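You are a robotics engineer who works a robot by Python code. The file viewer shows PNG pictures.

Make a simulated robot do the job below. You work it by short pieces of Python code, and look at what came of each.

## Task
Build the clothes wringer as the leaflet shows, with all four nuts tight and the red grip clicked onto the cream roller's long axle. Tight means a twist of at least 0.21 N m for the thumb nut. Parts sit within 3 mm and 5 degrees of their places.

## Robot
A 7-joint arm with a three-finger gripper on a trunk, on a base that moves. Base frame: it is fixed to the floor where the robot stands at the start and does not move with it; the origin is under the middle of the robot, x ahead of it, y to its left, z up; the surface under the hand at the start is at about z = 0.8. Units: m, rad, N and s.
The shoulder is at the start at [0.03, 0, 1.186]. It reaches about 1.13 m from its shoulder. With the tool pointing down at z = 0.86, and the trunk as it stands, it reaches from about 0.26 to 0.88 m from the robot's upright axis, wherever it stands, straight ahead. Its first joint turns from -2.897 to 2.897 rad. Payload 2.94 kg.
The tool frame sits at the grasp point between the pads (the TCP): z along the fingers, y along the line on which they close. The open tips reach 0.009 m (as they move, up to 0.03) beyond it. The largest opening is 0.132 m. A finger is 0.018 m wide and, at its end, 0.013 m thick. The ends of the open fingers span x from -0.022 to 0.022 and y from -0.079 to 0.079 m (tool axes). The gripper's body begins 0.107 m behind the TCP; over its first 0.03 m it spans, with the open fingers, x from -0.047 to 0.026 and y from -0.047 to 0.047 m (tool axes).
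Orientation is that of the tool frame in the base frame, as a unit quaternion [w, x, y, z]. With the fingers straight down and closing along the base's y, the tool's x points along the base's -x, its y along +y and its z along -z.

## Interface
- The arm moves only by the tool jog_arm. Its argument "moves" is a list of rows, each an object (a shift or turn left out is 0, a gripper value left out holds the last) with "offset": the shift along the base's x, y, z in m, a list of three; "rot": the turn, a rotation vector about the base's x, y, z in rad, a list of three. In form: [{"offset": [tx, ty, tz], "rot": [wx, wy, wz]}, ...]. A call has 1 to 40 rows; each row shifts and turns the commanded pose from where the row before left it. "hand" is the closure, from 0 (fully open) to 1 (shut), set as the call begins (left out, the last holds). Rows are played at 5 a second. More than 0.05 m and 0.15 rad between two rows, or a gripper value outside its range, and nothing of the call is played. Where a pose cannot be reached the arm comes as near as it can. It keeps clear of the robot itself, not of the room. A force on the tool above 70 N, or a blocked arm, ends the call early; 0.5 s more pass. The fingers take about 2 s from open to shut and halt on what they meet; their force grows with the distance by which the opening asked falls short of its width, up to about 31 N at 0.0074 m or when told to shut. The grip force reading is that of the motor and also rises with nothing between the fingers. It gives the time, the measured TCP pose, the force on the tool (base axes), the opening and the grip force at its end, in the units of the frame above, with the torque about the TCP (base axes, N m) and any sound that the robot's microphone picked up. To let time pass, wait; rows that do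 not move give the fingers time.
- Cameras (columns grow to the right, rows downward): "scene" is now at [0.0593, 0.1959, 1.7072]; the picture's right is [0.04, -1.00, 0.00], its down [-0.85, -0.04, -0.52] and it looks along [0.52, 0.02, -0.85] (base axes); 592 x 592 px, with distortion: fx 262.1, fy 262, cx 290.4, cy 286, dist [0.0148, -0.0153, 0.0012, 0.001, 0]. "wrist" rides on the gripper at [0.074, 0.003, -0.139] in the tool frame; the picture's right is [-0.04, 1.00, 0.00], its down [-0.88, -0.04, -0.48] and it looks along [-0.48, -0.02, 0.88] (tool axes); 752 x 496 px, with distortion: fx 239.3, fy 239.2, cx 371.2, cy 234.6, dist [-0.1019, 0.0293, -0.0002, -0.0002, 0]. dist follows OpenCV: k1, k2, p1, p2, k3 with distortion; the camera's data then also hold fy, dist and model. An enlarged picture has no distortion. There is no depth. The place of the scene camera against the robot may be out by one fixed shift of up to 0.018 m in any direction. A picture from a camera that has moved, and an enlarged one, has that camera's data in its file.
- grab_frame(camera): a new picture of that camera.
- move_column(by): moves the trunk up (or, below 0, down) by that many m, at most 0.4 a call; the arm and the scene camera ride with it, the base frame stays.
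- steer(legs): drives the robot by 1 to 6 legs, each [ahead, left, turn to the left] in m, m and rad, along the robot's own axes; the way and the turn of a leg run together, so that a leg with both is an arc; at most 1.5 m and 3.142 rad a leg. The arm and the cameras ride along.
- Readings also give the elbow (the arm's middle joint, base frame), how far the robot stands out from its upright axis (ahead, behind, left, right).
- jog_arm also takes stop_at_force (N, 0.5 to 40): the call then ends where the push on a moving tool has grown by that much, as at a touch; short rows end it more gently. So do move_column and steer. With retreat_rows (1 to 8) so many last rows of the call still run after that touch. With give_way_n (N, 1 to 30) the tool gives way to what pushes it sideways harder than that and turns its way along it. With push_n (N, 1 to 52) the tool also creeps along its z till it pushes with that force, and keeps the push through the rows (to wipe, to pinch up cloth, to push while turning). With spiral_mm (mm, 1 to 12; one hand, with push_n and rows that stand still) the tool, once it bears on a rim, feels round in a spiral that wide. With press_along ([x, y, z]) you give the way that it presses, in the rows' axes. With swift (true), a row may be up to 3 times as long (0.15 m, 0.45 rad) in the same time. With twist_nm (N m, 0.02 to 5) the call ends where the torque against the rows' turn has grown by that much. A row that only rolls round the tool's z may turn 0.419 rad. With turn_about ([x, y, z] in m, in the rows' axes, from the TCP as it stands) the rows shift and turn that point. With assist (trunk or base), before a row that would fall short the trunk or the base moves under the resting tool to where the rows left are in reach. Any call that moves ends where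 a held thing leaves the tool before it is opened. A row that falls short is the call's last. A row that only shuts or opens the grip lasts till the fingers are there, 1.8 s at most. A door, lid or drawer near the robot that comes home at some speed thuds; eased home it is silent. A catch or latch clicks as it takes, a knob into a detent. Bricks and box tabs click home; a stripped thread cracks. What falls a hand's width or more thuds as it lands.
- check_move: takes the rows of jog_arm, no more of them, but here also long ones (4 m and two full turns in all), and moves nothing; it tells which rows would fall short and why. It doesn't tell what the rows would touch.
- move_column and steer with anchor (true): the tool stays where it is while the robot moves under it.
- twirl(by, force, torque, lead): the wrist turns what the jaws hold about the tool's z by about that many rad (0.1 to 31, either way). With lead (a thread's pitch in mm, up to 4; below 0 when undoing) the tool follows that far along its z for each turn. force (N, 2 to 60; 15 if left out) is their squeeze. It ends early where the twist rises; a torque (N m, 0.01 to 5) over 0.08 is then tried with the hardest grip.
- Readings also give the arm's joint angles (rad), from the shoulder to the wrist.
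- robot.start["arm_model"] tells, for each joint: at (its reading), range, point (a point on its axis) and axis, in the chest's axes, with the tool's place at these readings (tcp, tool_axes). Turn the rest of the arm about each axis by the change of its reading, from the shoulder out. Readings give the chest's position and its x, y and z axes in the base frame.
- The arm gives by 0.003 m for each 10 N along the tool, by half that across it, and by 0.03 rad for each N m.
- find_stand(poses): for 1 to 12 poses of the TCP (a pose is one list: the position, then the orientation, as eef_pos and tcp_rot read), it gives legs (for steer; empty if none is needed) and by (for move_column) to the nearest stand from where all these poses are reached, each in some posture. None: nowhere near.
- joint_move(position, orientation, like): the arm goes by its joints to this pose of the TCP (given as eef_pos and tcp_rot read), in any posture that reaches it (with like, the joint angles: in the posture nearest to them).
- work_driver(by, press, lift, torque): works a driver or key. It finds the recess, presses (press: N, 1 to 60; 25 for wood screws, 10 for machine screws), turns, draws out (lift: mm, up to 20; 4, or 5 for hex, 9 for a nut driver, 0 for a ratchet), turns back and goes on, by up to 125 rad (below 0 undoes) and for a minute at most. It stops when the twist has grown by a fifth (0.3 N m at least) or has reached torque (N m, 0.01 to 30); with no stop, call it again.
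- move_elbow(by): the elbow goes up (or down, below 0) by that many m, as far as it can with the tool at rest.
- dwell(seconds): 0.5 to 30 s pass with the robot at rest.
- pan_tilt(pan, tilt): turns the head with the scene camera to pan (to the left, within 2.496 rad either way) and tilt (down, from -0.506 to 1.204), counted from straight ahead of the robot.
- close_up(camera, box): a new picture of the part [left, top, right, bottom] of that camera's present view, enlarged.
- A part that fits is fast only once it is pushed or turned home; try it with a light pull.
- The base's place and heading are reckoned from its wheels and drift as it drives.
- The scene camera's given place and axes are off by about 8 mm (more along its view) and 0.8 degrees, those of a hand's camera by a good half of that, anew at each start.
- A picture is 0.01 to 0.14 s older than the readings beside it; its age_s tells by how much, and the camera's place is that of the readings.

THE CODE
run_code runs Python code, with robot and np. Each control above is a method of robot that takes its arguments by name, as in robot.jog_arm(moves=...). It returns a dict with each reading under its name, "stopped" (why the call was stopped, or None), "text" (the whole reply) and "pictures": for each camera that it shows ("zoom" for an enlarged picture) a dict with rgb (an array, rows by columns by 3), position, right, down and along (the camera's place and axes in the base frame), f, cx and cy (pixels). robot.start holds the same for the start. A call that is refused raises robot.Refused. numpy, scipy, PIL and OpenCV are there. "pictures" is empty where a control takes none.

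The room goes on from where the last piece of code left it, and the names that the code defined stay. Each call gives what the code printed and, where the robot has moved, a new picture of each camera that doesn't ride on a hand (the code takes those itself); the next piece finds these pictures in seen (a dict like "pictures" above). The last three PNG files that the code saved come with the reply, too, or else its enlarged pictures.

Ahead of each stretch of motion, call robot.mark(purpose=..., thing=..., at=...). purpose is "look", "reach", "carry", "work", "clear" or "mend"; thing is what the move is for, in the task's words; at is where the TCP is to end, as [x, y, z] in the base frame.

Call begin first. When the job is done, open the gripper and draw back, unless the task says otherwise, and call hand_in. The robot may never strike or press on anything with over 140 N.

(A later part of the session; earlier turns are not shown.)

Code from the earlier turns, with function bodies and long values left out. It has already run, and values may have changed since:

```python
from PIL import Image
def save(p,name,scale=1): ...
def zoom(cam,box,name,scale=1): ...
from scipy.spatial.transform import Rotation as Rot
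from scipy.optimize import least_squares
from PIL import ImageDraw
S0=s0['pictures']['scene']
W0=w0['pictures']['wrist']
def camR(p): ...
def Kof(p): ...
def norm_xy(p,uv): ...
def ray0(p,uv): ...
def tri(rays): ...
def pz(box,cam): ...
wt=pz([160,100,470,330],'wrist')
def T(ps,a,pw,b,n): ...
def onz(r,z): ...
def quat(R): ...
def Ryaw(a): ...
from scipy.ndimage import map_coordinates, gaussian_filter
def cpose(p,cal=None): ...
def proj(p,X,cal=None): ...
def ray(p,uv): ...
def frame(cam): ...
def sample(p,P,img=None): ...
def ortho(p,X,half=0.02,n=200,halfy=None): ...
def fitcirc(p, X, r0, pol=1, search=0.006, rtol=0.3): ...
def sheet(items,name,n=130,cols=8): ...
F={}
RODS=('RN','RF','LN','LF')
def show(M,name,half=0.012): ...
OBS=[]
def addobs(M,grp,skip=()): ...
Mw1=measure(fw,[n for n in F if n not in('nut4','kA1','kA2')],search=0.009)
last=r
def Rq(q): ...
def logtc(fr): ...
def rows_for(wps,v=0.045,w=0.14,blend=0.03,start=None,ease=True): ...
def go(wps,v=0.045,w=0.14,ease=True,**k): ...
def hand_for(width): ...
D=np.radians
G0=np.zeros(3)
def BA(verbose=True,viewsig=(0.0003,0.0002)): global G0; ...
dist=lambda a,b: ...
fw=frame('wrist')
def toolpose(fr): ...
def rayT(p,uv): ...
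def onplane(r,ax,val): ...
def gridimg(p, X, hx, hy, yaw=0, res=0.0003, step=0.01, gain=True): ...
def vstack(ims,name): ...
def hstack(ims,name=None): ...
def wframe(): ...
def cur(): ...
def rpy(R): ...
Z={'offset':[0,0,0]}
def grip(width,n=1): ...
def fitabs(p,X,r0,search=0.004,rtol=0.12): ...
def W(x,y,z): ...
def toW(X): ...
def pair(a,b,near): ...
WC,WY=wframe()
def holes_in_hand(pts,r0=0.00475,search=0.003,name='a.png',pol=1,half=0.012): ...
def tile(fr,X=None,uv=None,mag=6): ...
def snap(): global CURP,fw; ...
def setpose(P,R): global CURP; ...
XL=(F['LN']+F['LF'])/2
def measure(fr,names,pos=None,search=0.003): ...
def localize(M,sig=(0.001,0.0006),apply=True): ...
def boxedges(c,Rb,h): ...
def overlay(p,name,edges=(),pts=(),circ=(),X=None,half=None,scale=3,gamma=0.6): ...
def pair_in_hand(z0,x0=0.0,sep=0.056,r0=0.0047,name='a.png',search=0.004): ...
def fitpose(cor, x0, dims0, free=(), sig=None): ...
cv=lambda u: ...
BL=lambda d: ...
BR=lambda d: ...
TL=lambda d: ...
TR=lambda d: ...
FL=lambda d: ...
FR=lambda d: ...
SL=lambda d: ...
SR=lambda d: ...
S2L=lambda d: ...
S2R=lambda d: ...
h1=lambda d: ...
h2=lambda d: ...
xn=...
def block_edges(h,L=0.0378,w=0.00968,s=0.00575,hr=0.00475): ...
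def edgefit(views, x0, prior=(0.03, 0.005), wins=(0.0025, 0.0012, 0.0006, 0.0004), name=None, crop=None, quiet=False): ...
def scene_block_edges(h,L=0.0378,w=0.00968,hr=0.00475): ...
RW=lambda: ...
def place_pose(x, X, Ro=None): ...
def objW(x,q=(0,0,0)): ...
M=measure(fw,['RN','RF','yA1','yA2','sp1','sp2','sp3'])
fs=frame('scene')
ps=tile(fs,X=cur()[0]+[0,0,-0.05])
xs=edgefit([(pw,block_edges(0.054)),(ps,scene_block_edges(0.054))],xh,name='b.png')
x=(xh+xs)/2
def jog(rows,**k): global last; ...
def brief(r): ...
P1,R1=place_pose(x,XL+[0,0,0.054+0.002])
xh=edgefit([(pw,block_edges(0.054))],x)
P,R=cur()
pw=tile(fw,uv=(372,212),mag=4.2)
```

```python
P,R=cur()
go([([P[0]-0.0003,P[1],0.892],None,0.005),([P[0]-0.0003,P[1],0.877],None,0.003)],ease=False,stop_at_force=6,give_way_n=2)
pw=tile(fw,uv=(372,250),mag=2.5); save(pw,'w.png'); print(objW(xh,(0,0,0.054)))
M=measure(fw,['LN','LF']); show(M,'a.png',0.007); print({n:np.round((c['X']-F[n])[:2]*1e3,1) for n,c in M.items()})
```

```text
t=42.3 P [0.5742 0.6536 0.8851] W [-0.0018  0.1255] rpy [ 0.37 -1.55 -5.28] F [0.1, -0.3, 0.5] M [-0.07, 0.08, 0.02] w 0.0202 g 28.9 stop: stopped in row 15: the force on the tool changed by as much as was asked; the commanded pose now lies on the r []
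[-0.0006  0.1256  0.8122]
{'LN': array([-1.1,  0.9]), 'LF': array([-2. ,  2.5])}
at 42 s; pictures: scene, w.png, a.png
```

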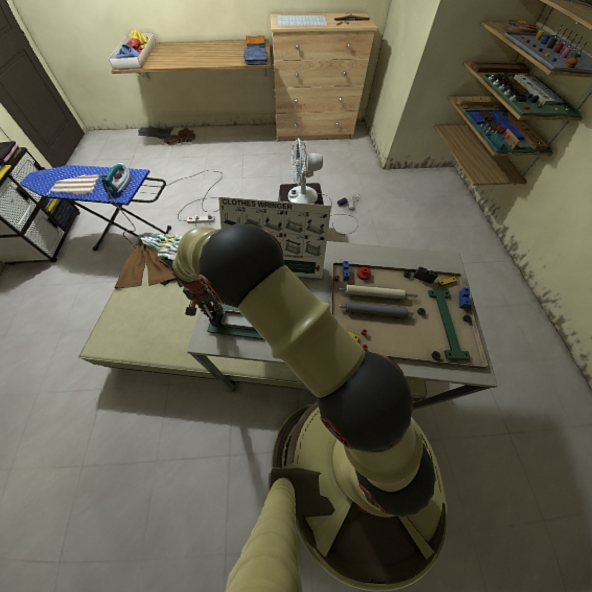

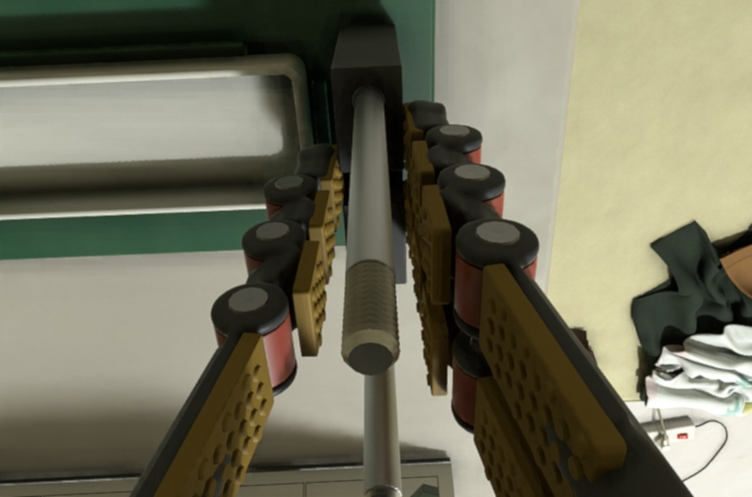

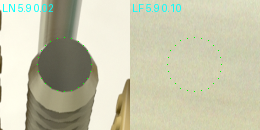

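```python
P,R=cur(); c,th=pair('kB1','kB2',D(70)); print(c,np.degrees(th))
robot.mark(purpose='clear',thing='black block',at=[float(P[0]),float(P[1]),1.02])
jog([Z],hand=hand_for(0.04))
robot.mark(purpose='reach',thing='second black block',at=[float(c[0]),float(c[1]),float(c[2]+0.006)])
go([([P[0],P[1],1.025],RW()),([0.60,0.38,1.035],Ryaw(D(18))),([0.70,0.05,0.99],Ryaw(D(50))),([c[0],c[1],0.915],Ryaw(th))])
M=measure(fw,['kB1','kB2','grip','yB1','yB2','bar3','bar4','bA1','bA2']); show(M,'a.png'); addobs(M,7); localize(M)
fs=frame('scene'); Ms=measure(fs,RODS); show(Ms,'b.png',0.007); print({n:np.round((c['X']-F[n])[:2]*1e3,1) for n,c in Ms.items()})
save(tile(fs,X=W(0,0,0.86),mag=5),'s.png',1.5)
```

```text
[ 0.7903 -0.171   0.857 ] 68.01834371352511
t=43.3 P [0.5742 0.6537 0.8852] W [-0.0017  0.1256] rpy [ 0.29 -1.48 -5.22] F [0.0, -0.8, 0.2] M [0.02, 0.0, 0.01] w 0.0397 g 0.0 stop:  ['mean force: [-0.12, 0.06, 0.22]']
   err mm [0.1 0.  0.1]
t=48.7 P [ 0.7884 -0.1725  0.9151] W [ 0.2883 -0.6771] rpy [ 0.34 -0.36 67.85] F [-1.3, 0.5, 0.0] M [-0.03, -0.01, 0.0] w 0.0397 g 0.0 stop:  []
   err mm [-1.9 -1.5  0.1]
pose correction mm [-0.36 -0.2  -0.54] +- [0.1  0.08 0.17] rot mrad [-0.71  0.12 -0.  ] res {'kB1': 0.5, 'kB2': 0.9, 'grip': 7.0, 'yB1': 0.5, 'yB2': 0.4, 'bar3': 2.3, 'bar4': 5.1, 'bA1': 5.2, 'bA2': 26.7}
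{'RN': array([-0.3,  0.7]), 'RF': array([0.7, 0.5]), 'LN': array([-0.3,  0.1]), 'LF': array([-0.1,  0.4])}
at 49 s; pictures: scene, a.png, b.png, s.png
```

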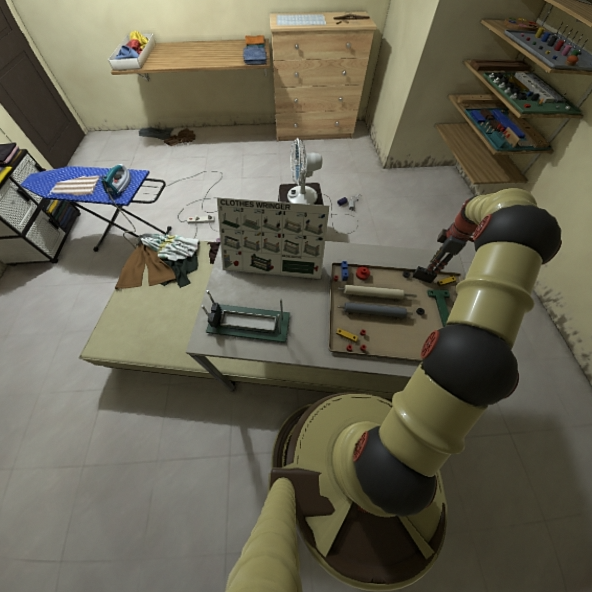

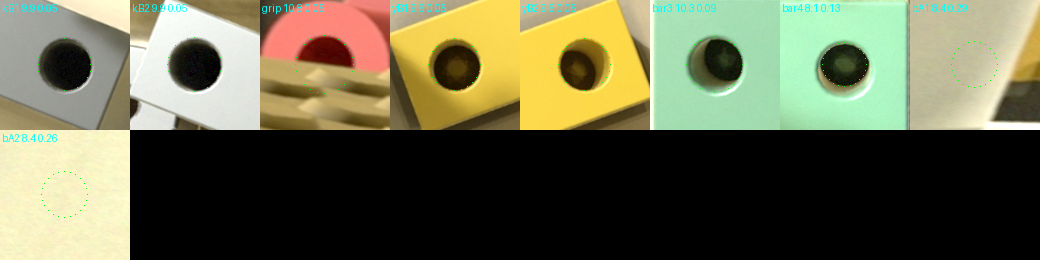

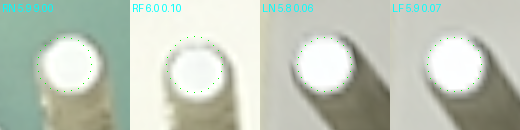

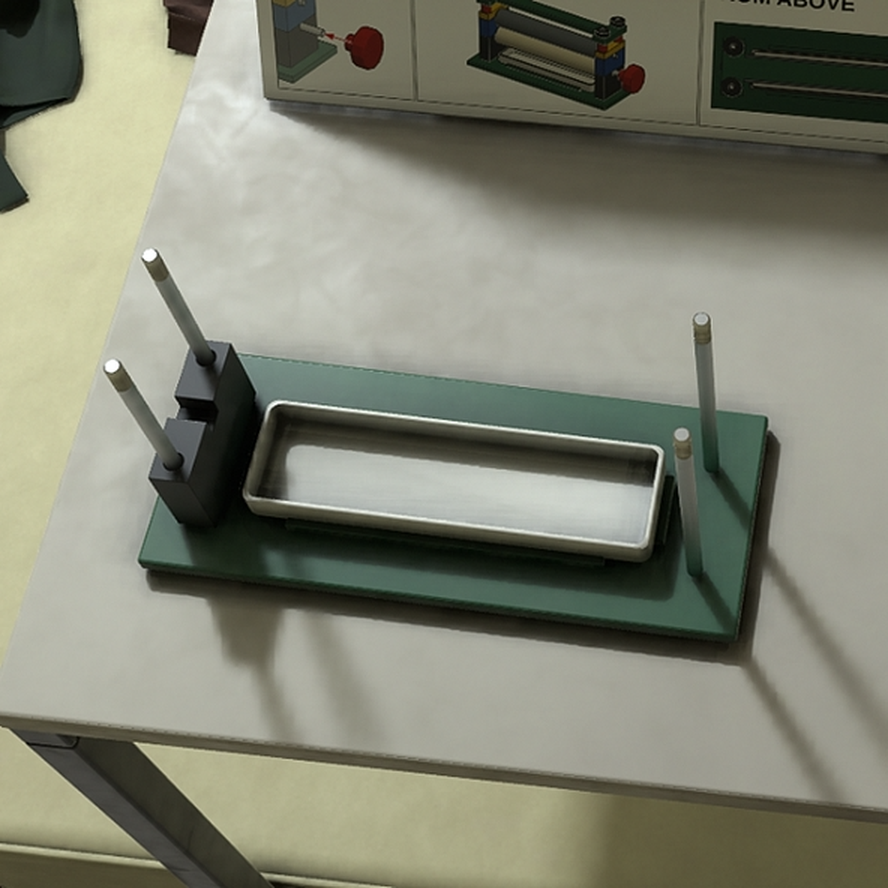

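```python
OBS[:]=[o for o in OBS if not(o['g']==7 and o['n'] not in('kB1','kB2','yB1','yB2'))]
go([([c[0],c[1],c[2]+0.006],Ryaw(th))],v=0.025)
jog([Z,Z,Z],hand=hand_for(0.010))
pw=tile(fw,uv=(372,214),mag=4.0); xg=edgefit([(pw,block_edges(0.054))],np.array([0,0,0,0,0,0.006]),name='a.png')
XR=(F['RN']+F['RF'])/2
tgt,Rt=place_pose(xg,XR+[0,0,0.054+0.016]); P,R=cur()
robot.mark(purpose='carry',thing='second black block',at=[float(tgt[0]),float(tgt[1]),0.871])
go([(P+[0,0,0.06],None,0.03),([0.68,0.10,1.03],Ryaw(D(35))),(tgt+[0.01,-0.06,0.012],Rt),(tgt+[0,-0.002,0],Rt)])
M=measure(fw,['LN','LF','yA1','yA2','sp1','sp2','sp3','sp4','bA1']); show(M,'b.png'); localize(M)
pw=tile(fw,uv=(372,214),mag=4.0); xh=edgefit([(pw,block_edges(0.054))],xg,wins=(0.004,0.002,0.001,0.0005),name='c.png')
print(objW(xh,(0.028,0,0.054)),objW(xh,(-0.028,0,0.054)),toW(F['RN']),toW(F['RF']))
```

```text
t=50.7 P [ 0.7923 -0.1696  0.8636] W [ 0.2919 -0.6738] rpy [-0.17 -0.02 67.99] F [0.0, 0.2, -0.6] M [0.0, 0.0, -0.04] w 0.0397 g 0.1 stop:  []
   err mm [2.  1.4 0.5]
t=52.2 P [ 0.7925 -0.1697  0.8634] W [ 0.2921 -0.674 ] rpy [-0.05 -0.1  68.  ] F [0.0, 0.5, -0.4] M [0.0, -0.01, 0.03] w 0.0203 g 28.5 stop:  ['mean force: [-0.03, -0.07, -0.1]']
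   err mm [ 0.2 -0.1 -0.2]
in hand: rot deg [-0.31  0.36  0.02] t mm [ 2.49 -0.49  6.16] n [142] median res mm 0.052
t=57.0 P [0.5547 0.4025 1.0438] W [ 0.0021 -0.1263] rpy [-0.48  0.09 -5.18] F [-0.4, -1.0, -0.9] M [0.0, 0.01, -0.01] w 0.0203 g 27.9 stop:  []
   err mm [-0.5 -0.   0.9]
pose correction mm [0.73 0.23 0.14] +- [0.11 0.24 0.07] rot mrad [-0.19 -0.47  1.57] res {'LN': 0.2, 'LF': 0.2, 'yA1': 0.3, 'yA2': 0.6, 'sp1': 0.6, 'sp2': 0.3, 'sp3': 0.2, 'sp4': 0.3, 'bA1': 0.9}
in hand: rot deg [-0.26  0.3   0.24] t mm [ 2.76 -0.44  5.66] n [141] median res mm 0.080
[-0.0283 -0.1267  0.9845] [ 0.0277 -0.1267  0.9841] [-0.028  -0.1247  0.9668] [ 0.028  -0.1247  0.9667]
at 57 s; pictures: scene, a.png, b.png, c.png
```

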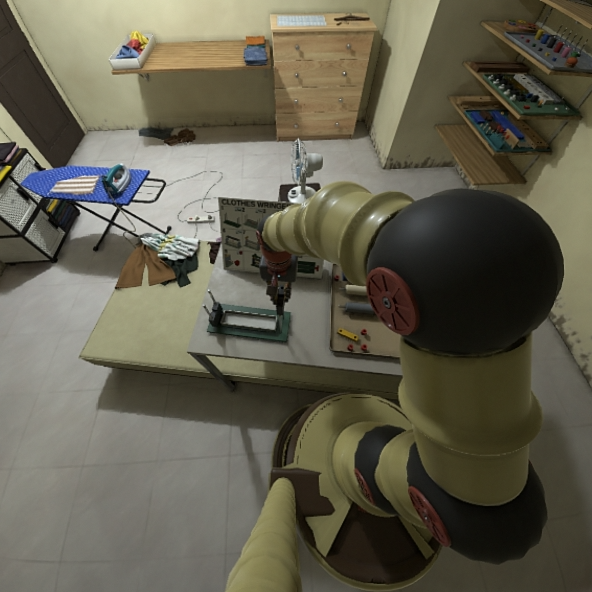

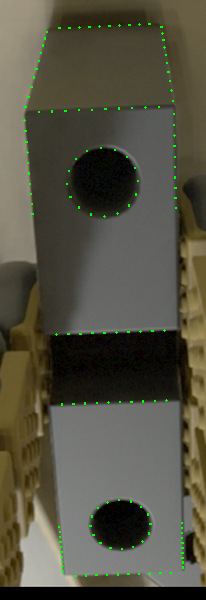

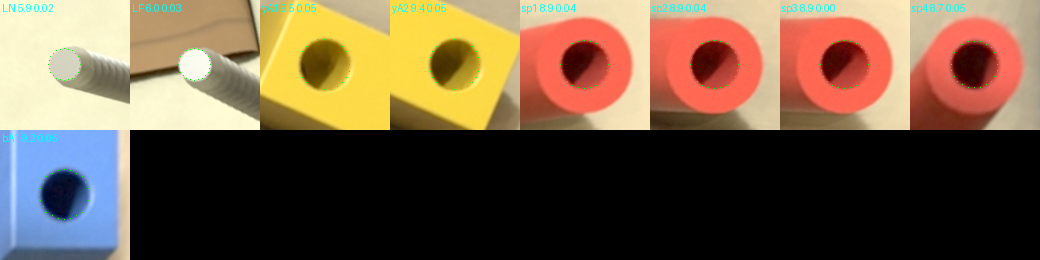

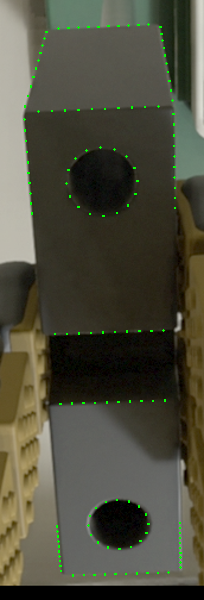

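```python
go([place_pose(xh,XR+[0,0,0.054+0.004])],v=0.01)
M=measure(fw,['LN','LF','yA1','yA2','sp1','sp2','sp3','sp4']); localize(M)
print(objW(xh,(0.028,0,0.054)),objW(xh,(-0.028,0,0.054)),objW(xh),toW(F['RN']),toW(F['RF']))
Image.new('RGB',(8,8)).save('n.png')
```

```text
t=57.8 P [0.5547 0.4046 1.03  ] W [ 0.0019 -0.1242] rpy [-0.08 -0.42 -5.05] F [0.2, 0.0, -0.5] M [0.01, 0.01, 0.02] w 0.0203 g 27.3 stop:  []
   err mm [-0.8  0.1 -0.5]
pose correction mm [ 0.47 -0.14 -0.07] +- [0.11 0.25 0.07] rot mrad [-0.1   0.15 -1.45] res {'LN': 0.5, 'LF': 0.3, 'yA1': 0.5, 'yA2': 0.0, 'sp1': 0.2, 'sp2': 1.0, 'sp3': 0.4, 'sp4': 0.2}
[-0.0282 -0.1246  0.9702] [ 0.0278 -0.1246  0.9703] [-0.0003 -0.1248  1.0242] [-0.028  -0.1247  0.9668] [ 0.028  -0.1247  0.9667]
at 58 s; pictures: scene, n.png
```

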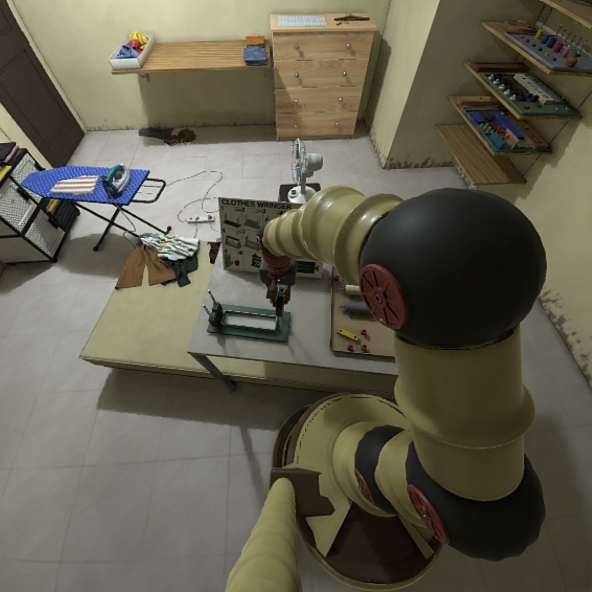

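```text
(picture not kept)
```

```python
def slide_to(z_end,slow0=0.008,slow1=0.012,over=0.004,force=7,give=2,dxy=(0,0)):
    P,R=cur(); tot=P[2]-z_end+over; rows=[]
    for L,v in((slow0,0.003),(max(tot-slow0-slow1,0),0.02),(slow1,0.003)):
        if L<=1e-6: continue
        n=int(np.ceil(L/v)); rows+=[{'offset':[0,0,-L/n]} for i in range(n)]
    rows[0]['offset'][0]+=float(dxy[0]); rows[0]['offset'][1]+=float(dxy[1])
    k=dict(stop_at_force=force)
    if give: k['give_way_n']=give
    return jog(rows,**k)
slide_to(0.8110+0.054+xh[5])
print(objW(xh,(0,0,0.054))); save(tile(fw,uv=(372,250),mag=2.5),'w.png')
```

```text
t=65.6 P [0.5546 0.4054 0.8718] W [ 0.0018 -0.1234] rpy [-0.12 -0.14 -5.07] F [-0.9, 0.2, 0.1] M [0.03, -0.01, 0.0] w 0.0203 g 27.8 stop: stopped in row 15: the force on the tool changed by as much as was asked; the commanded pose now lies on the r []
[-0.0011 -0.1237  0.8121]
at 66 s; pictures: scene, w.png
```

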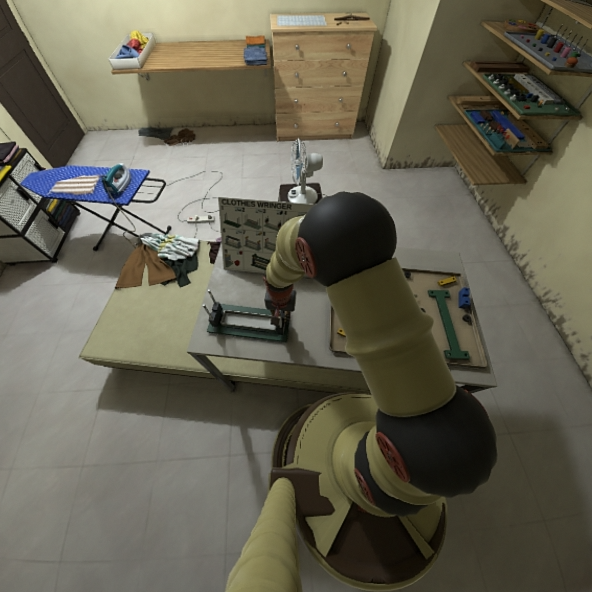

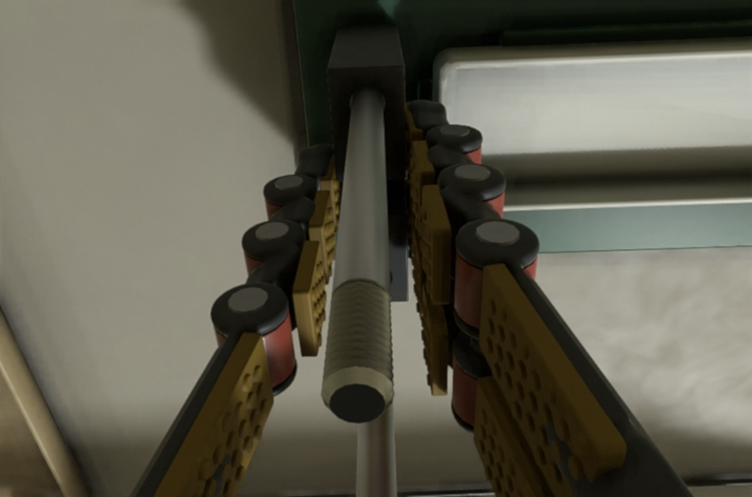

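```python
def g0fix(X): return Rot.from_rotvec([0,0,G0[2]]).as_matrix()@np.array(X)+np.r_[G0[:2],0]
a=gridimg(wt,g0fix([0.665,0.04,0.822]),0.075,0.17,D(-4),res=0.00033)
Image.fromarray(np.array(a)).save('a.png')
```

```text
at 66 s; pictures: a.png
```

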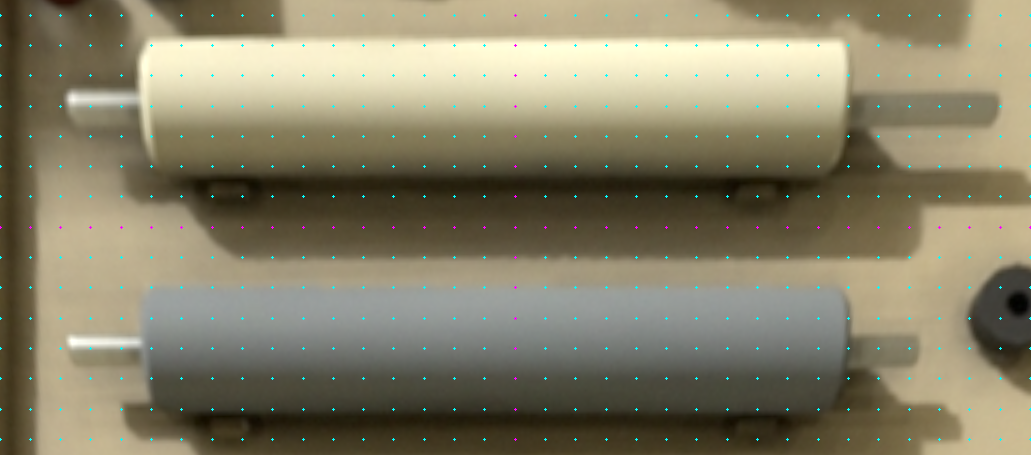

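```python
def go(wps,v=0.045,w=0.14,ease=True,settle=0,**k): return jog(rows_for(wps,v,w,ease=ease)+[Z]*settle,**k)
P,R=cur()
robot.mark(purpose='clear',thing='second black block',at=[float(P[0]),float(P[1]),1.02])
jog([Z],hand=hand_for(0.058))
robot.mark(purpose='reach',thing='cream roller',at=[0.7043,0.0436,0.840])
go([([P[0],P[1],1.025],RW()),([0.62,0.24,1.0],Ryaw(D(40))),([0.7043,0.0436,0.895],Ryaw(D(86)))],settle=1)
M=measure(fw,['nut2','sp1','sp2','sp3','yA1','yA2','bA1','bA2','grip']); show(M,'a.png'); localize(M)
pw=tile(fw,uv=(372,190),mag=1.5); fs=frame('scene'); ps=tile(fs,X=[0.70,0.04,0.82],mag=6); save(fw,'w.png')
vstack([gridimg(pw,[0.7043,0.0436,0.8225],0.04,0.175,D(-4),res=0.00033),gridimg(ps,[0.7043,0.0436,0.8225],0.04,0.175,D(-4),res=0.00033)],'b.png')
```

```text
t=66.5 P [0.5547 0.4053 0.8721] W [ 0.0019 -0.1235] rpy [-0.15 -0.11 -5.07] F [0.2, -0.6, -0.1] M [-0.03, -0.02, -0.04] w 0.0578 g 0.0 stop:  ['mean force: [-0.04, 0.27, 0.02]']
   err mm [ 0.1 -0.1  0.3]
t=70.4 P [0.7062 0.0416 0.8953] W [ 0.1865 -0.4716] rpy [ 0.25 -0.07 86.06] F [0.5, -0.3, 0.2] M [-0.03, 0.01, 0.03] w 0.0578 g 0.0 stop:  []
   err mm [ 1.9 -2.   0.3]
pose correction mm [-0.28  0.03  0.7 ] +- [0.17 0.12 0.14] rot mrad [ 0.03 -0.69  1.21] res {'sp1': 0.2, 'sp2': 0.2, 'sp3': 0.5, 'yA1': 0.5, 'yA2': 0.2, 'bA1': 1.4, 'bA2': 10.3, 'grip': 0.4}
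at 70 s; pictures: scene, a.png, w.png, b.png
```

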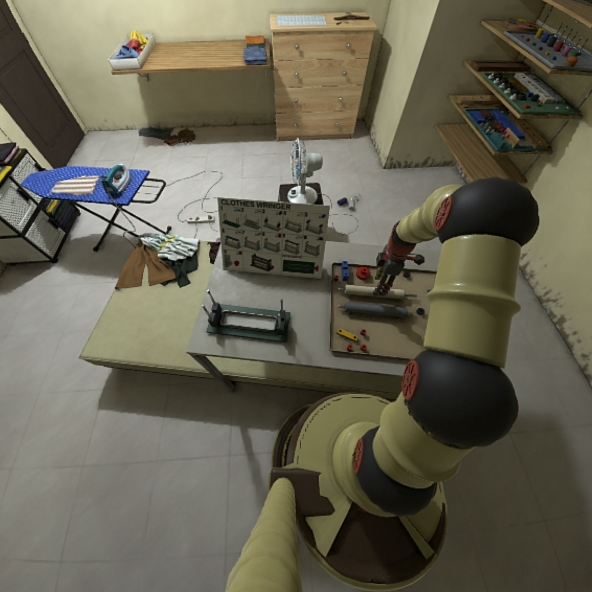

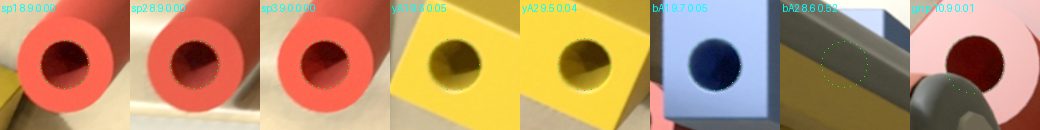

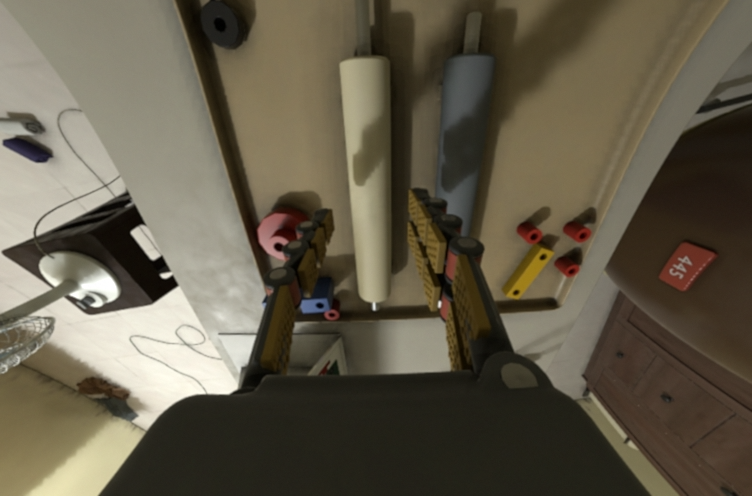

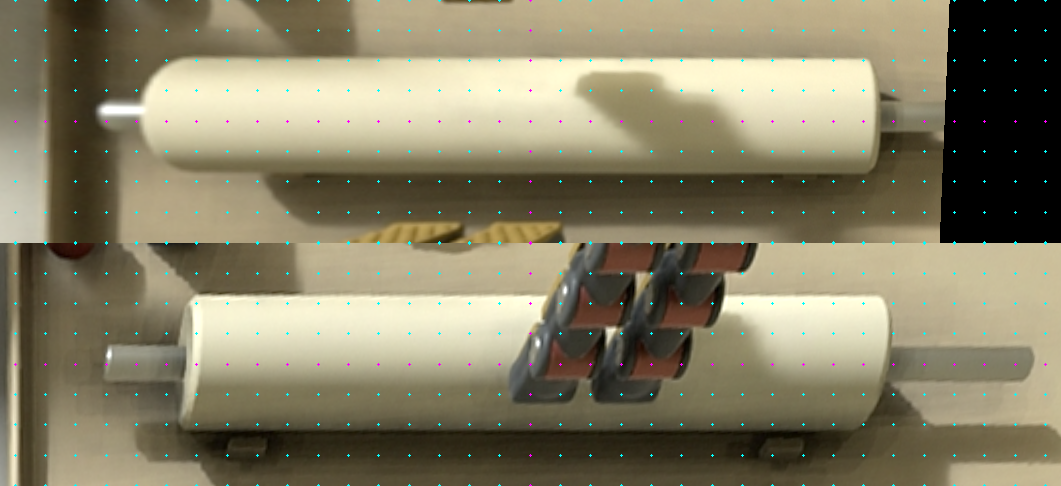

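```python
P,R=cur()
go([([P[0]+0.001,P[1]+0.0006,0.838],Ryaw(D(86)))],v=0.025)
jog([Z,Z,Z],hand=hand_for(0.028))
P,R=cur(); Pg=P.copy()
pw=tile(fw,uv=(372,190),mag=1.4); fs=frame('scene'); ps=tile(fs,X=[0.70,0.03,0.82],mag=6)
yw=D(rpy(R)[2]-90)
vstack([gridimg(pw,[P[0],P[1],0.822],0.03,0.175,yw,res=0.00033),gridimg(ps,[P[0],P[1],0.822],0.03,0.175,yw,res=0.00033)],'a.png')
robot.mark(purpose='carry',thing='cream roller',at=[float(WC[0]),float(WC[1]),0.876])
Rt=Ryaw(WY+np.pi/2)
go([(P+[0,0,0.06],None,0.03),([0.63,0.17,1.02],None),(W(0,-0.03,1.035),Rt),(W(0,0,1.0),None),(W(0,0,0.915),None,0.03)],settle=1)
P,R=cur(); pw=tile(fw,uv=(372,190),mag=1.4); fs=frame('scene'); ps=tile(fs,X=W(0,-0.01,0.89),mag=6); yw=D(rpy(R)[2]-90); zc=P[2]-(Pg[2]-0.822)
vstack([gridimg(pw,[P[0],P[1],zc],0.03,0.175,yw,res=0.00033),gridimg(ps,[P[0],P[1],zc],0.03,0.175,yw,res=0.00033)],'b.png'); save(ps,'s.png',1.6)
```

```text
t=71.8 P [0.7061 0.0429 0.8343] W [ 0.1863 -0.4702] rpy [ 0.29 -0.07 86.06] F [0.4, 0.2, -1.1] M [0.01, -0.02, 0.01] w 0.0578 g 0.0 stop:  []
   err mm [-0.8  0.7 -3.7]
t=73.5 P [0.706 0.042 0.835] W [ 0.1863 -0.4711] rpy [-0.1  -0.08 86.02] F [-0.2, 1.9, 0.5] M [0.22, -0.02, 0.14] w 0.0371 g 27.8 stop:  ['mean force: [0.15, 0.3, 0.17]']
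   err mm [-0.2 -0.9  0.7]
t=77.8 P [0.5645 0.5307 0.9164] W [0.     0.0023] rpy [-0.21  0.27 84.85] F [-0.1, 0.4, -3.5] M [0.02, 0.0, -0.02] w 0.0371 g 27.3 stop:  []
   err mm [0.2 2.3 1.4]
at 78 s; pictures: scene, a.png, b.png, s.png
```

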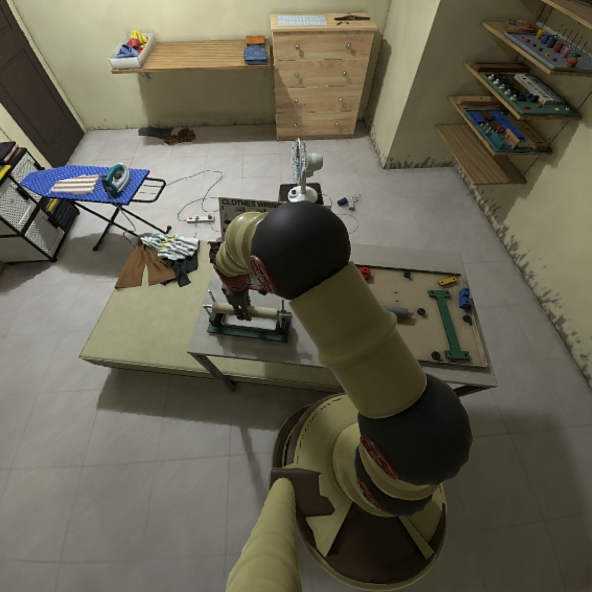

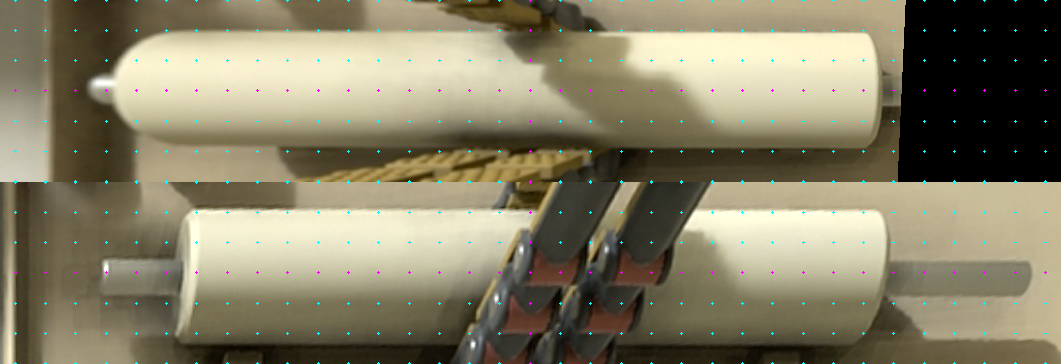

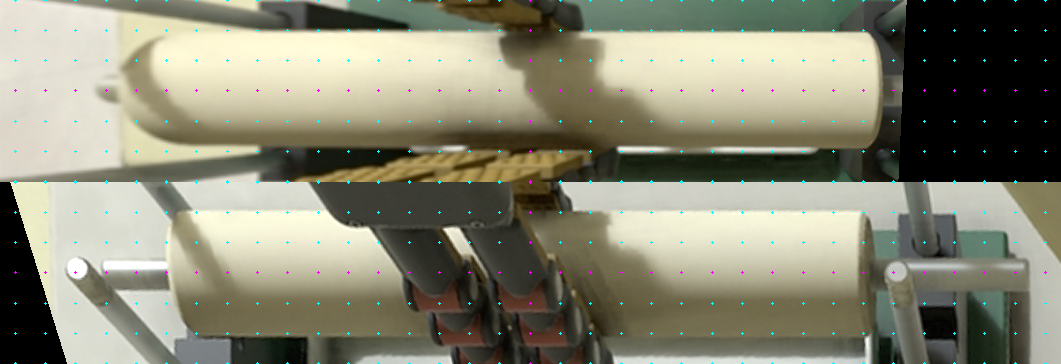

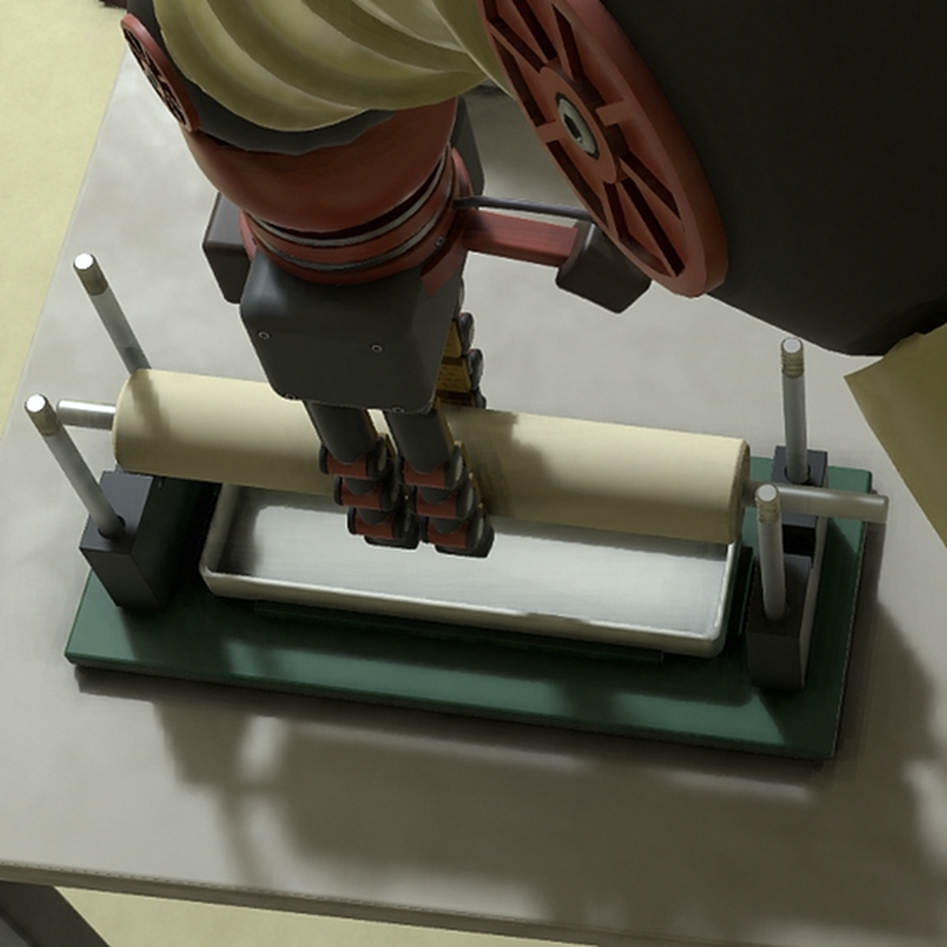

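```python
def roller_edges(p,x0,Rr=0.019,Lb=0.114,ra=0.005,ends=(-0.140,0.165),ch=0.0012,skip=(-0.06,0.05)):
    Pt,Rt_=cur(); Ro=Rt_@Rot.from_rotvec(x0[:3]).as_matrix(); C=Ro.T@(cpose(p)[1]-Pt-Rt_@x0[3:6]); pts=[];tan=[]
    d=np.hypot(C[1],C[2]); a0=np.arctan2(C[2],C[1])
    def sil(r,xs):
        for s in(-1,1):
            a=a0+s*np.arccos(r/d)
            for x in xs: pts.append([x,r*np.cos(a),r*np.sin(a)]); tan.append([1,0,0])
    def arc(x,r,span,n=9):
        for a in a0+np.linspace(-span,span,n): pts.append([x,r*np.cos(a),r*np.sin(a)]); tan.append([0,-np.sin(a),np.cos(a)])
    sil(Rr,[x for x in np.linspace(-Lb+0.01,Lb-0.006,18) if not skip[0]<x<skip[1]])
    for s in(-1,1):
        if s*C[0]<Lb: arc(s*(Lb-ch*0.5),Rr-ch*0.3,1.2)
        else:
            for a in a0+np.pi+np.r_[np.linspace(-1.3,-0.6,4),np.linspace(0.6,1.3,4)]: pts.append([s*(Lb-ch*.5),(Rr-ch*.3)*np.cos(a),(Rr-ch*.3)*np.sin(a)]); tan.append([0,-np.sin(a),np.cos(a)])
    if p['cam']=='scene': sil(ra,np.r_[np.linspace(ends[0]+0.003,-Lb-0.008,4),np.linspace(Lb+0.008,ends[1]-0.003,6)])
    return np.array(pts,float),np.array(tan,float)
pw=tile(fw,uv=(372,190),mag=1.4)
x0=np.array([0,0,0,0,0,0.013])
for Lb in(0.113,0.114):
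    xr=edgefit([(pw,roller_edges(pw,x0,Lb=Lb)),(ps,roller_edges(ps,x0,Lb=Lb))],x0,name='a.png',prior=(0.01,0.005))
    print(objW(xr,(0.114,0,0)),objW(xr),objW(xr,(-0.114,0,0)))
def wedges(y,z0,z1,L=0.0378,w=0.00968):
    Rw=Rot.from_rotvec([0,0,WY]).as_matrix(); return boxedges(W(0,y,(z0+z1)/2),Rw,[L,w,(z1-z0)/2])
ed=wedges(0.1247,0.811,0.865)+wedges(-0.1247,0.811,0.865)
pw2=tile(fw,uv=(365,50),mag=4)
hstack([overlay(ps,None,ed,X=W(0,0.12,0.87),half=90,scale=3),overlay(ps,None,ed,X=W(0,-0.12,0.87),half=90,scale=3)],'b.png'); overlay(pw2,'c.png',ed,scale=1.3)
```

```text
in hand: rot deg [ 0.01 -0.2   0.08] t mm [-0.65 -0.57 15.1 ] n [35, 55] median res mm 0.070
[ 0.0008 -0.1111  0.9015] [0.0006 0.0029 0.9013] [0.0004 0.1169 0.9012]
in hand: rot deg [0.02 0.08 0.18] t mm [-1.5  -0.74 15.6 ] n [35, 53] median res mm 0.135
[ 0.0008 -0.1103  0.9015] [0.0008 0.0037 0.9008] [0.0008 0.1177 0.9001]
at 78 s; pictures: a.png, b.png, c.png
```

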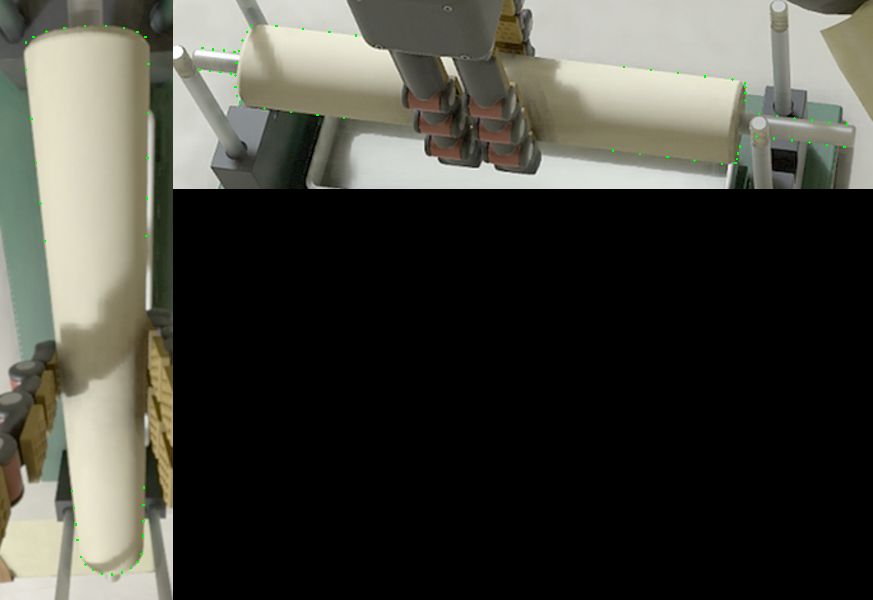

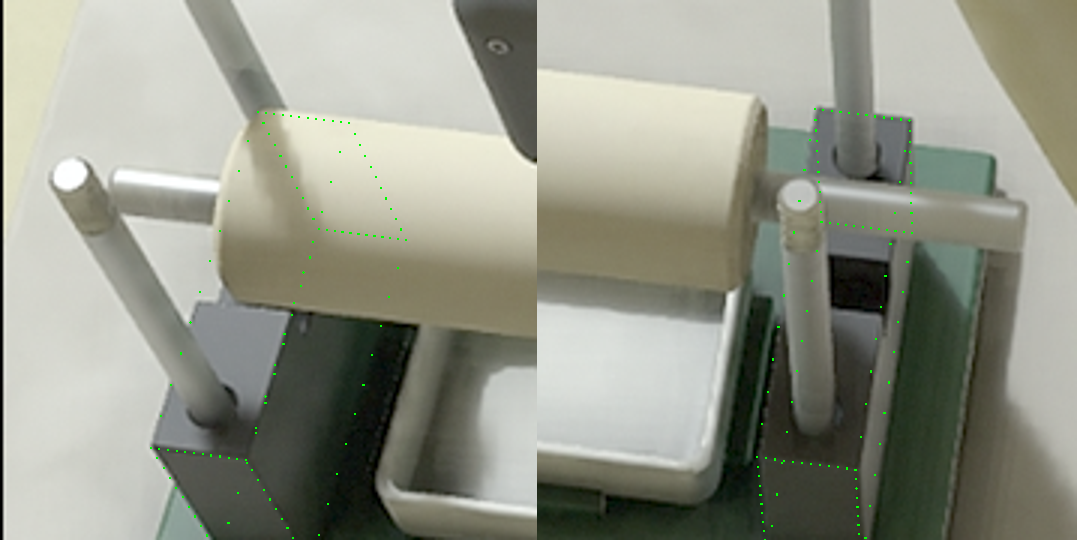

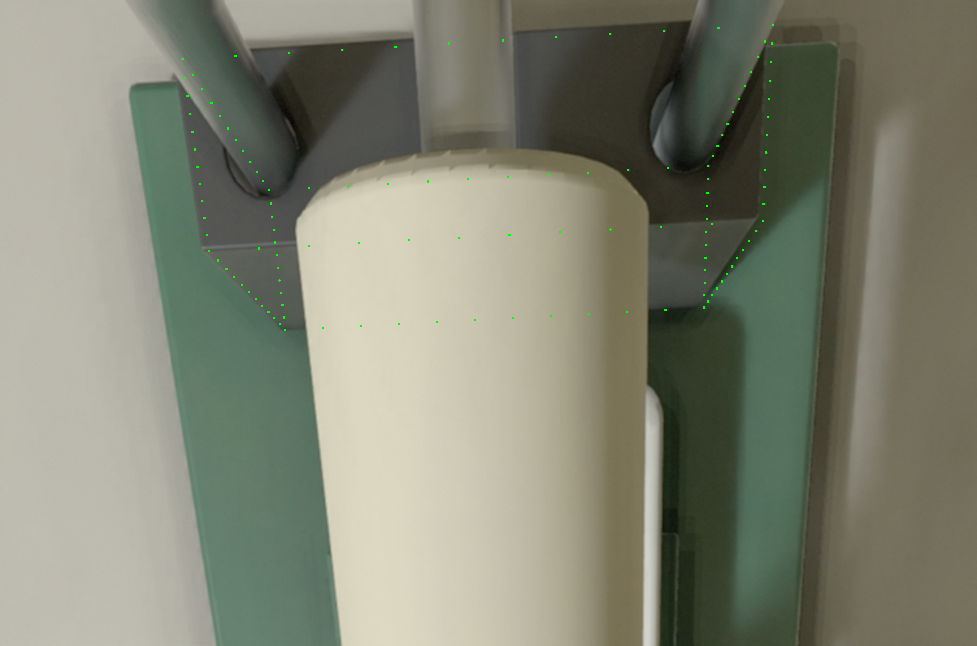

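```python
xr=edgefit([(pw,roller_edges(pw,x0,Lb=0.113)),(ps,roller_edges(ps,x0,Lb=0.113))],x0,prior=(0.01,0.005))
RR=lambda:Ryaw(WY+np.pi/2)
go([place_pose(xr,W(0.0003,-0.0002,0.888),RR())],v=0.01)
pw=tile(fw,uv=(372,190),mag=1.4); fs=frame('scene'); ps=tile(fs,X=W(0,-0.01,0.89),mag=6)
xr=edgefit([(pw,roller_edges(pw,xr,Lb=0.113)),(ps,roller_edges(ps,xr,Lb=0.113))],xr,prior=(0.01,0.005))
print(objW(xr,(0.113,0,0)),objW(xr),objW(xr,(-0.113,0,0)))
pw2=tile(fw,uv=(365,50),mag=4); overlay(pw2,'c.png',ed,scale=1.0)
```

```text
in hand: rot deg [ 0.01 -0.2   0.08] t mm [-0.65 -0.57 15.1 ] n [35, 55] median res mm 0.070
t=79.0 P [0.5637 0.5269 0.903 ] W [-0.0005 -0.0016] rpy [ 0.08 -0.16 84.22] F [-0.7, 0.0, -3.9] M [0.0, 0.02, 0.0] w 0.0371 g 26.7 stop:  []
   err mm [-0.3 -0.8 -0.1]
in hand: rot deg [0.01 0.05 0.02] t mm [-0.76 -0.46 15.03] n [36, 55] median res mm 0.105
[-0.001  -0.1138  0.8877] [-0.     -0.0008  0.8879] [0.0009 0.1122 0.8881]
at 79 s; pictures: scene, c.png
```

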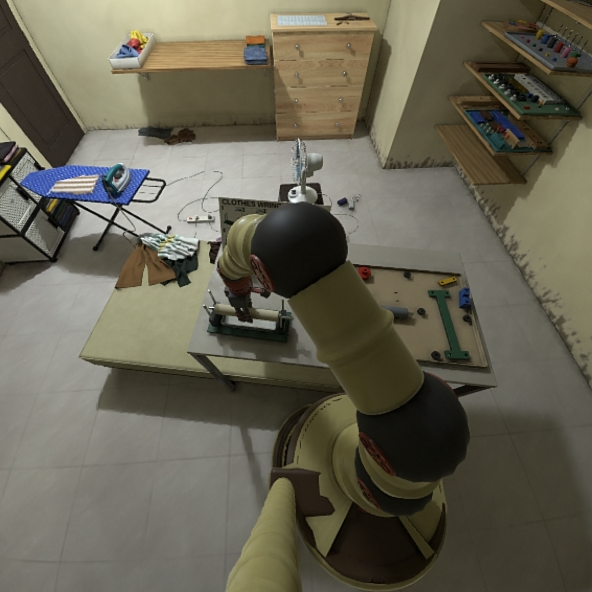

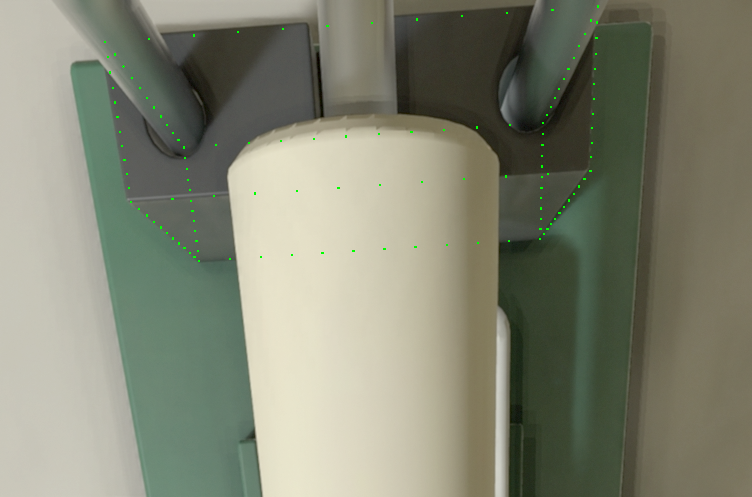

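```python
P1,R1=place_pose(xr,W(0.0002,0,0.885),RR())
go([(P1,R1,0.003),(P1+[0,0,-0.031],R1,0.003)],ease=False,stop_at_force=6)
print(objW(xr,(0.113,0,0)),objW(xr),objW(xr,(-0.113,0,0)))
fs=frame('scene'); ps=tile(fs,X=W(0,-0.01,0.87),mag=6); save(ps,'s.png',1.6); save(tile(fw,uv=(365,50),mag=4),'c.png')
```

```text
t=82.0 P [0.5649 0.5292 0.8742] W [0.0006 0.0008] rpy [ 0.1  -0.12 84.8 ] F [1.1, -0.2, -2.8] M [-0.25, 0.0, 0.05] w 0.0371 g 27.5 stop: stopped in row 12: the force on the tool changed by as much as was asked; the commanded pose now lies on the r []
[ 0.0012 -0.1114  0.8591] [0.001  0.0016 0.8592] [0.0008 0.1146 0.8593]
at 82 s; pictures: scene, s.png, c.png
```

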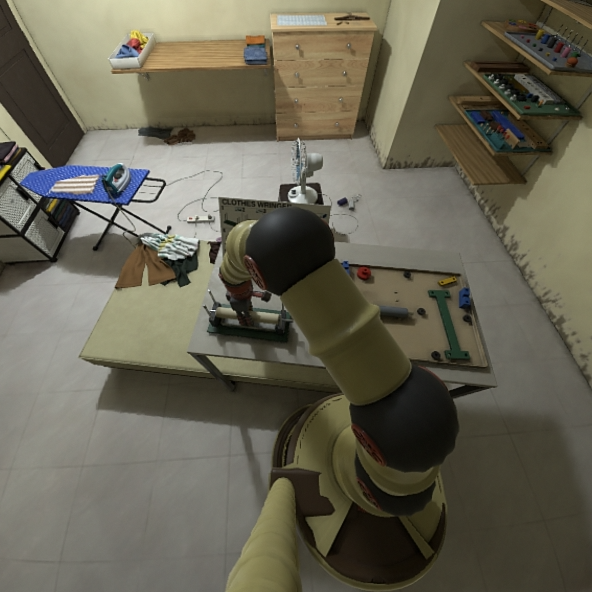

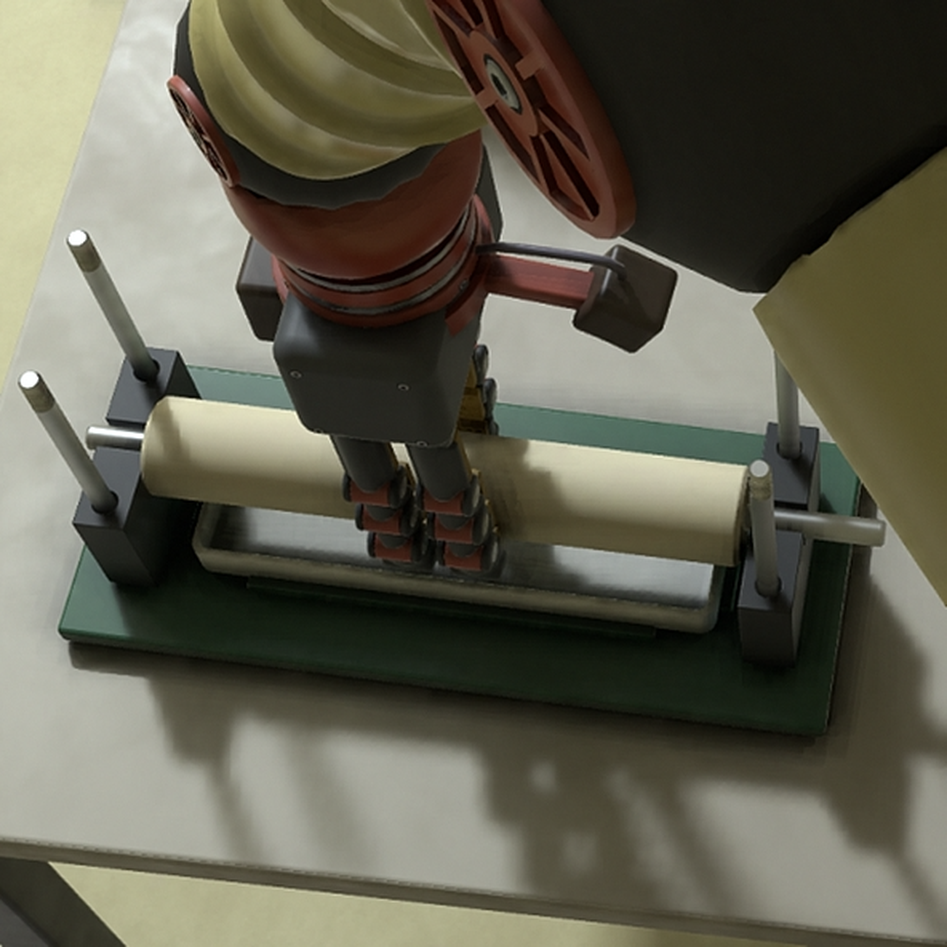

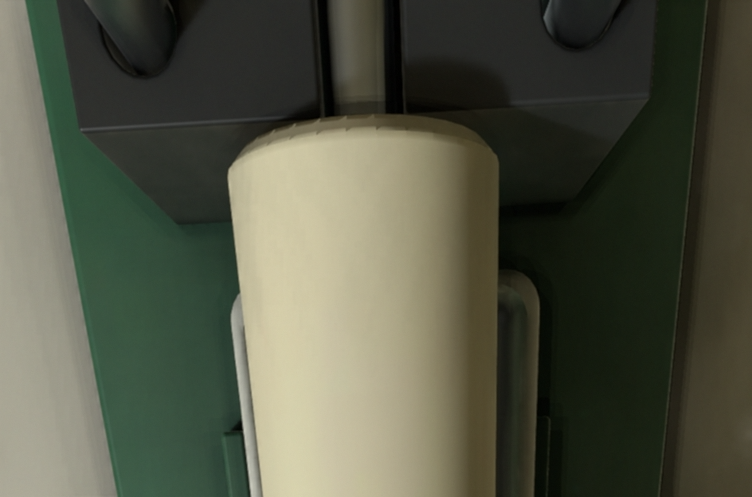

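```python
xs=edgefit([(ps,roller_edges(ps,xr,Lb=0.113))],xr,prior=(0.005,0.002),name='a.png'); print(objW(xs,(0.113,0,0)),objW(xs),objW(xs,(-0.113,0,0)))
Ms=measure(fs,['LN','LF','RN']); print({n:np.round((toW(c['X'])-toW(F[n]))[:2]*1e3,1) for n,c in Ms.items()})
pw2=tile(fw,uv=(365,50),mag=4); P,R=cur()
for uv in [(82,131),(648,95),(230,122),(500,106)]: print('block inner top edge',toW(onz(ray(pw2,uv),0.865)))
```

```text
in hand: rot deg [0.02 1.71 0.82] t mm [-2.79 -2.32 19.03] n [51] median res mm 0.103
[ 0.0015 -0.1093  0.8583] [0.0028 0.0037 0.8552] [0.0042 0.1166 0.852 ]
{'LN': array([-0.1, -0. ]), 'LF': array([-0. ,  0.1]), 'RN': array([-0.1, -0.3])}
block inner top edge [ 0.0382 -0.1141  0.865 ]
block inner top edge [-0.0372 -0.1145  0.865 ]
block inner top edge [ 0.0183 -0.1141  0.865 ]
block inner top edge [-0.0177 -0.1142  0.865 ]
at 82 s; pictures: a.png
```

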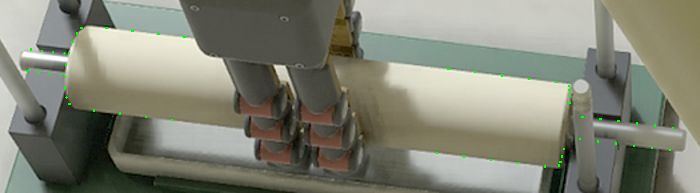

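```python
S1=dict(seen['scene']); 
pl=dict(S0); pl['cam']='scene'
lf=pz([175,170,290,265],'scene') if False else None
# leaflet corners: start picture (enlarged, 5.15 x) and the wrist picture after the drive
pA=dict(position=S0['position'],right=S0['right'],down=S0['down'],along=S0['along'],f=1350.6,cx=594.1,cy=648.9,cam='scene')
pB=dict(W0); pB['cam']='wrist'
for k in('position','right','down','along'): pB[k]=Mw1['sp1']['p'][k]
for n,a,b in[('bottom right',(543,495),(372,229)),('top left',(16,89),(607,377))]:
    o,d=ray(pA,a); print(n,tri([(o-np.r_[G0[:2],0],d),ray(pB,b)]))
print('bottom left',onz(ray(pA,(68,457)),0.803),'top right',onz(ray(pA,(555,127)),1.06))
```

```text
bottom right (array([0.7697, 0.2498, 0.8093]), [np.float64(0.0009797608644675456), np.float64(0.0009797608644675384)])
top left (array([0.9536, 0.6595, 1.0595]), [np.float64(0.0009135477965717771), np.float64(0.0009135477965718648)])
bottom left [0.7992 0.6657 0.803 ] top right [0.9241 0.2392 1.06  ]
at 82 s; pictures: none, as the robot has not moved
```

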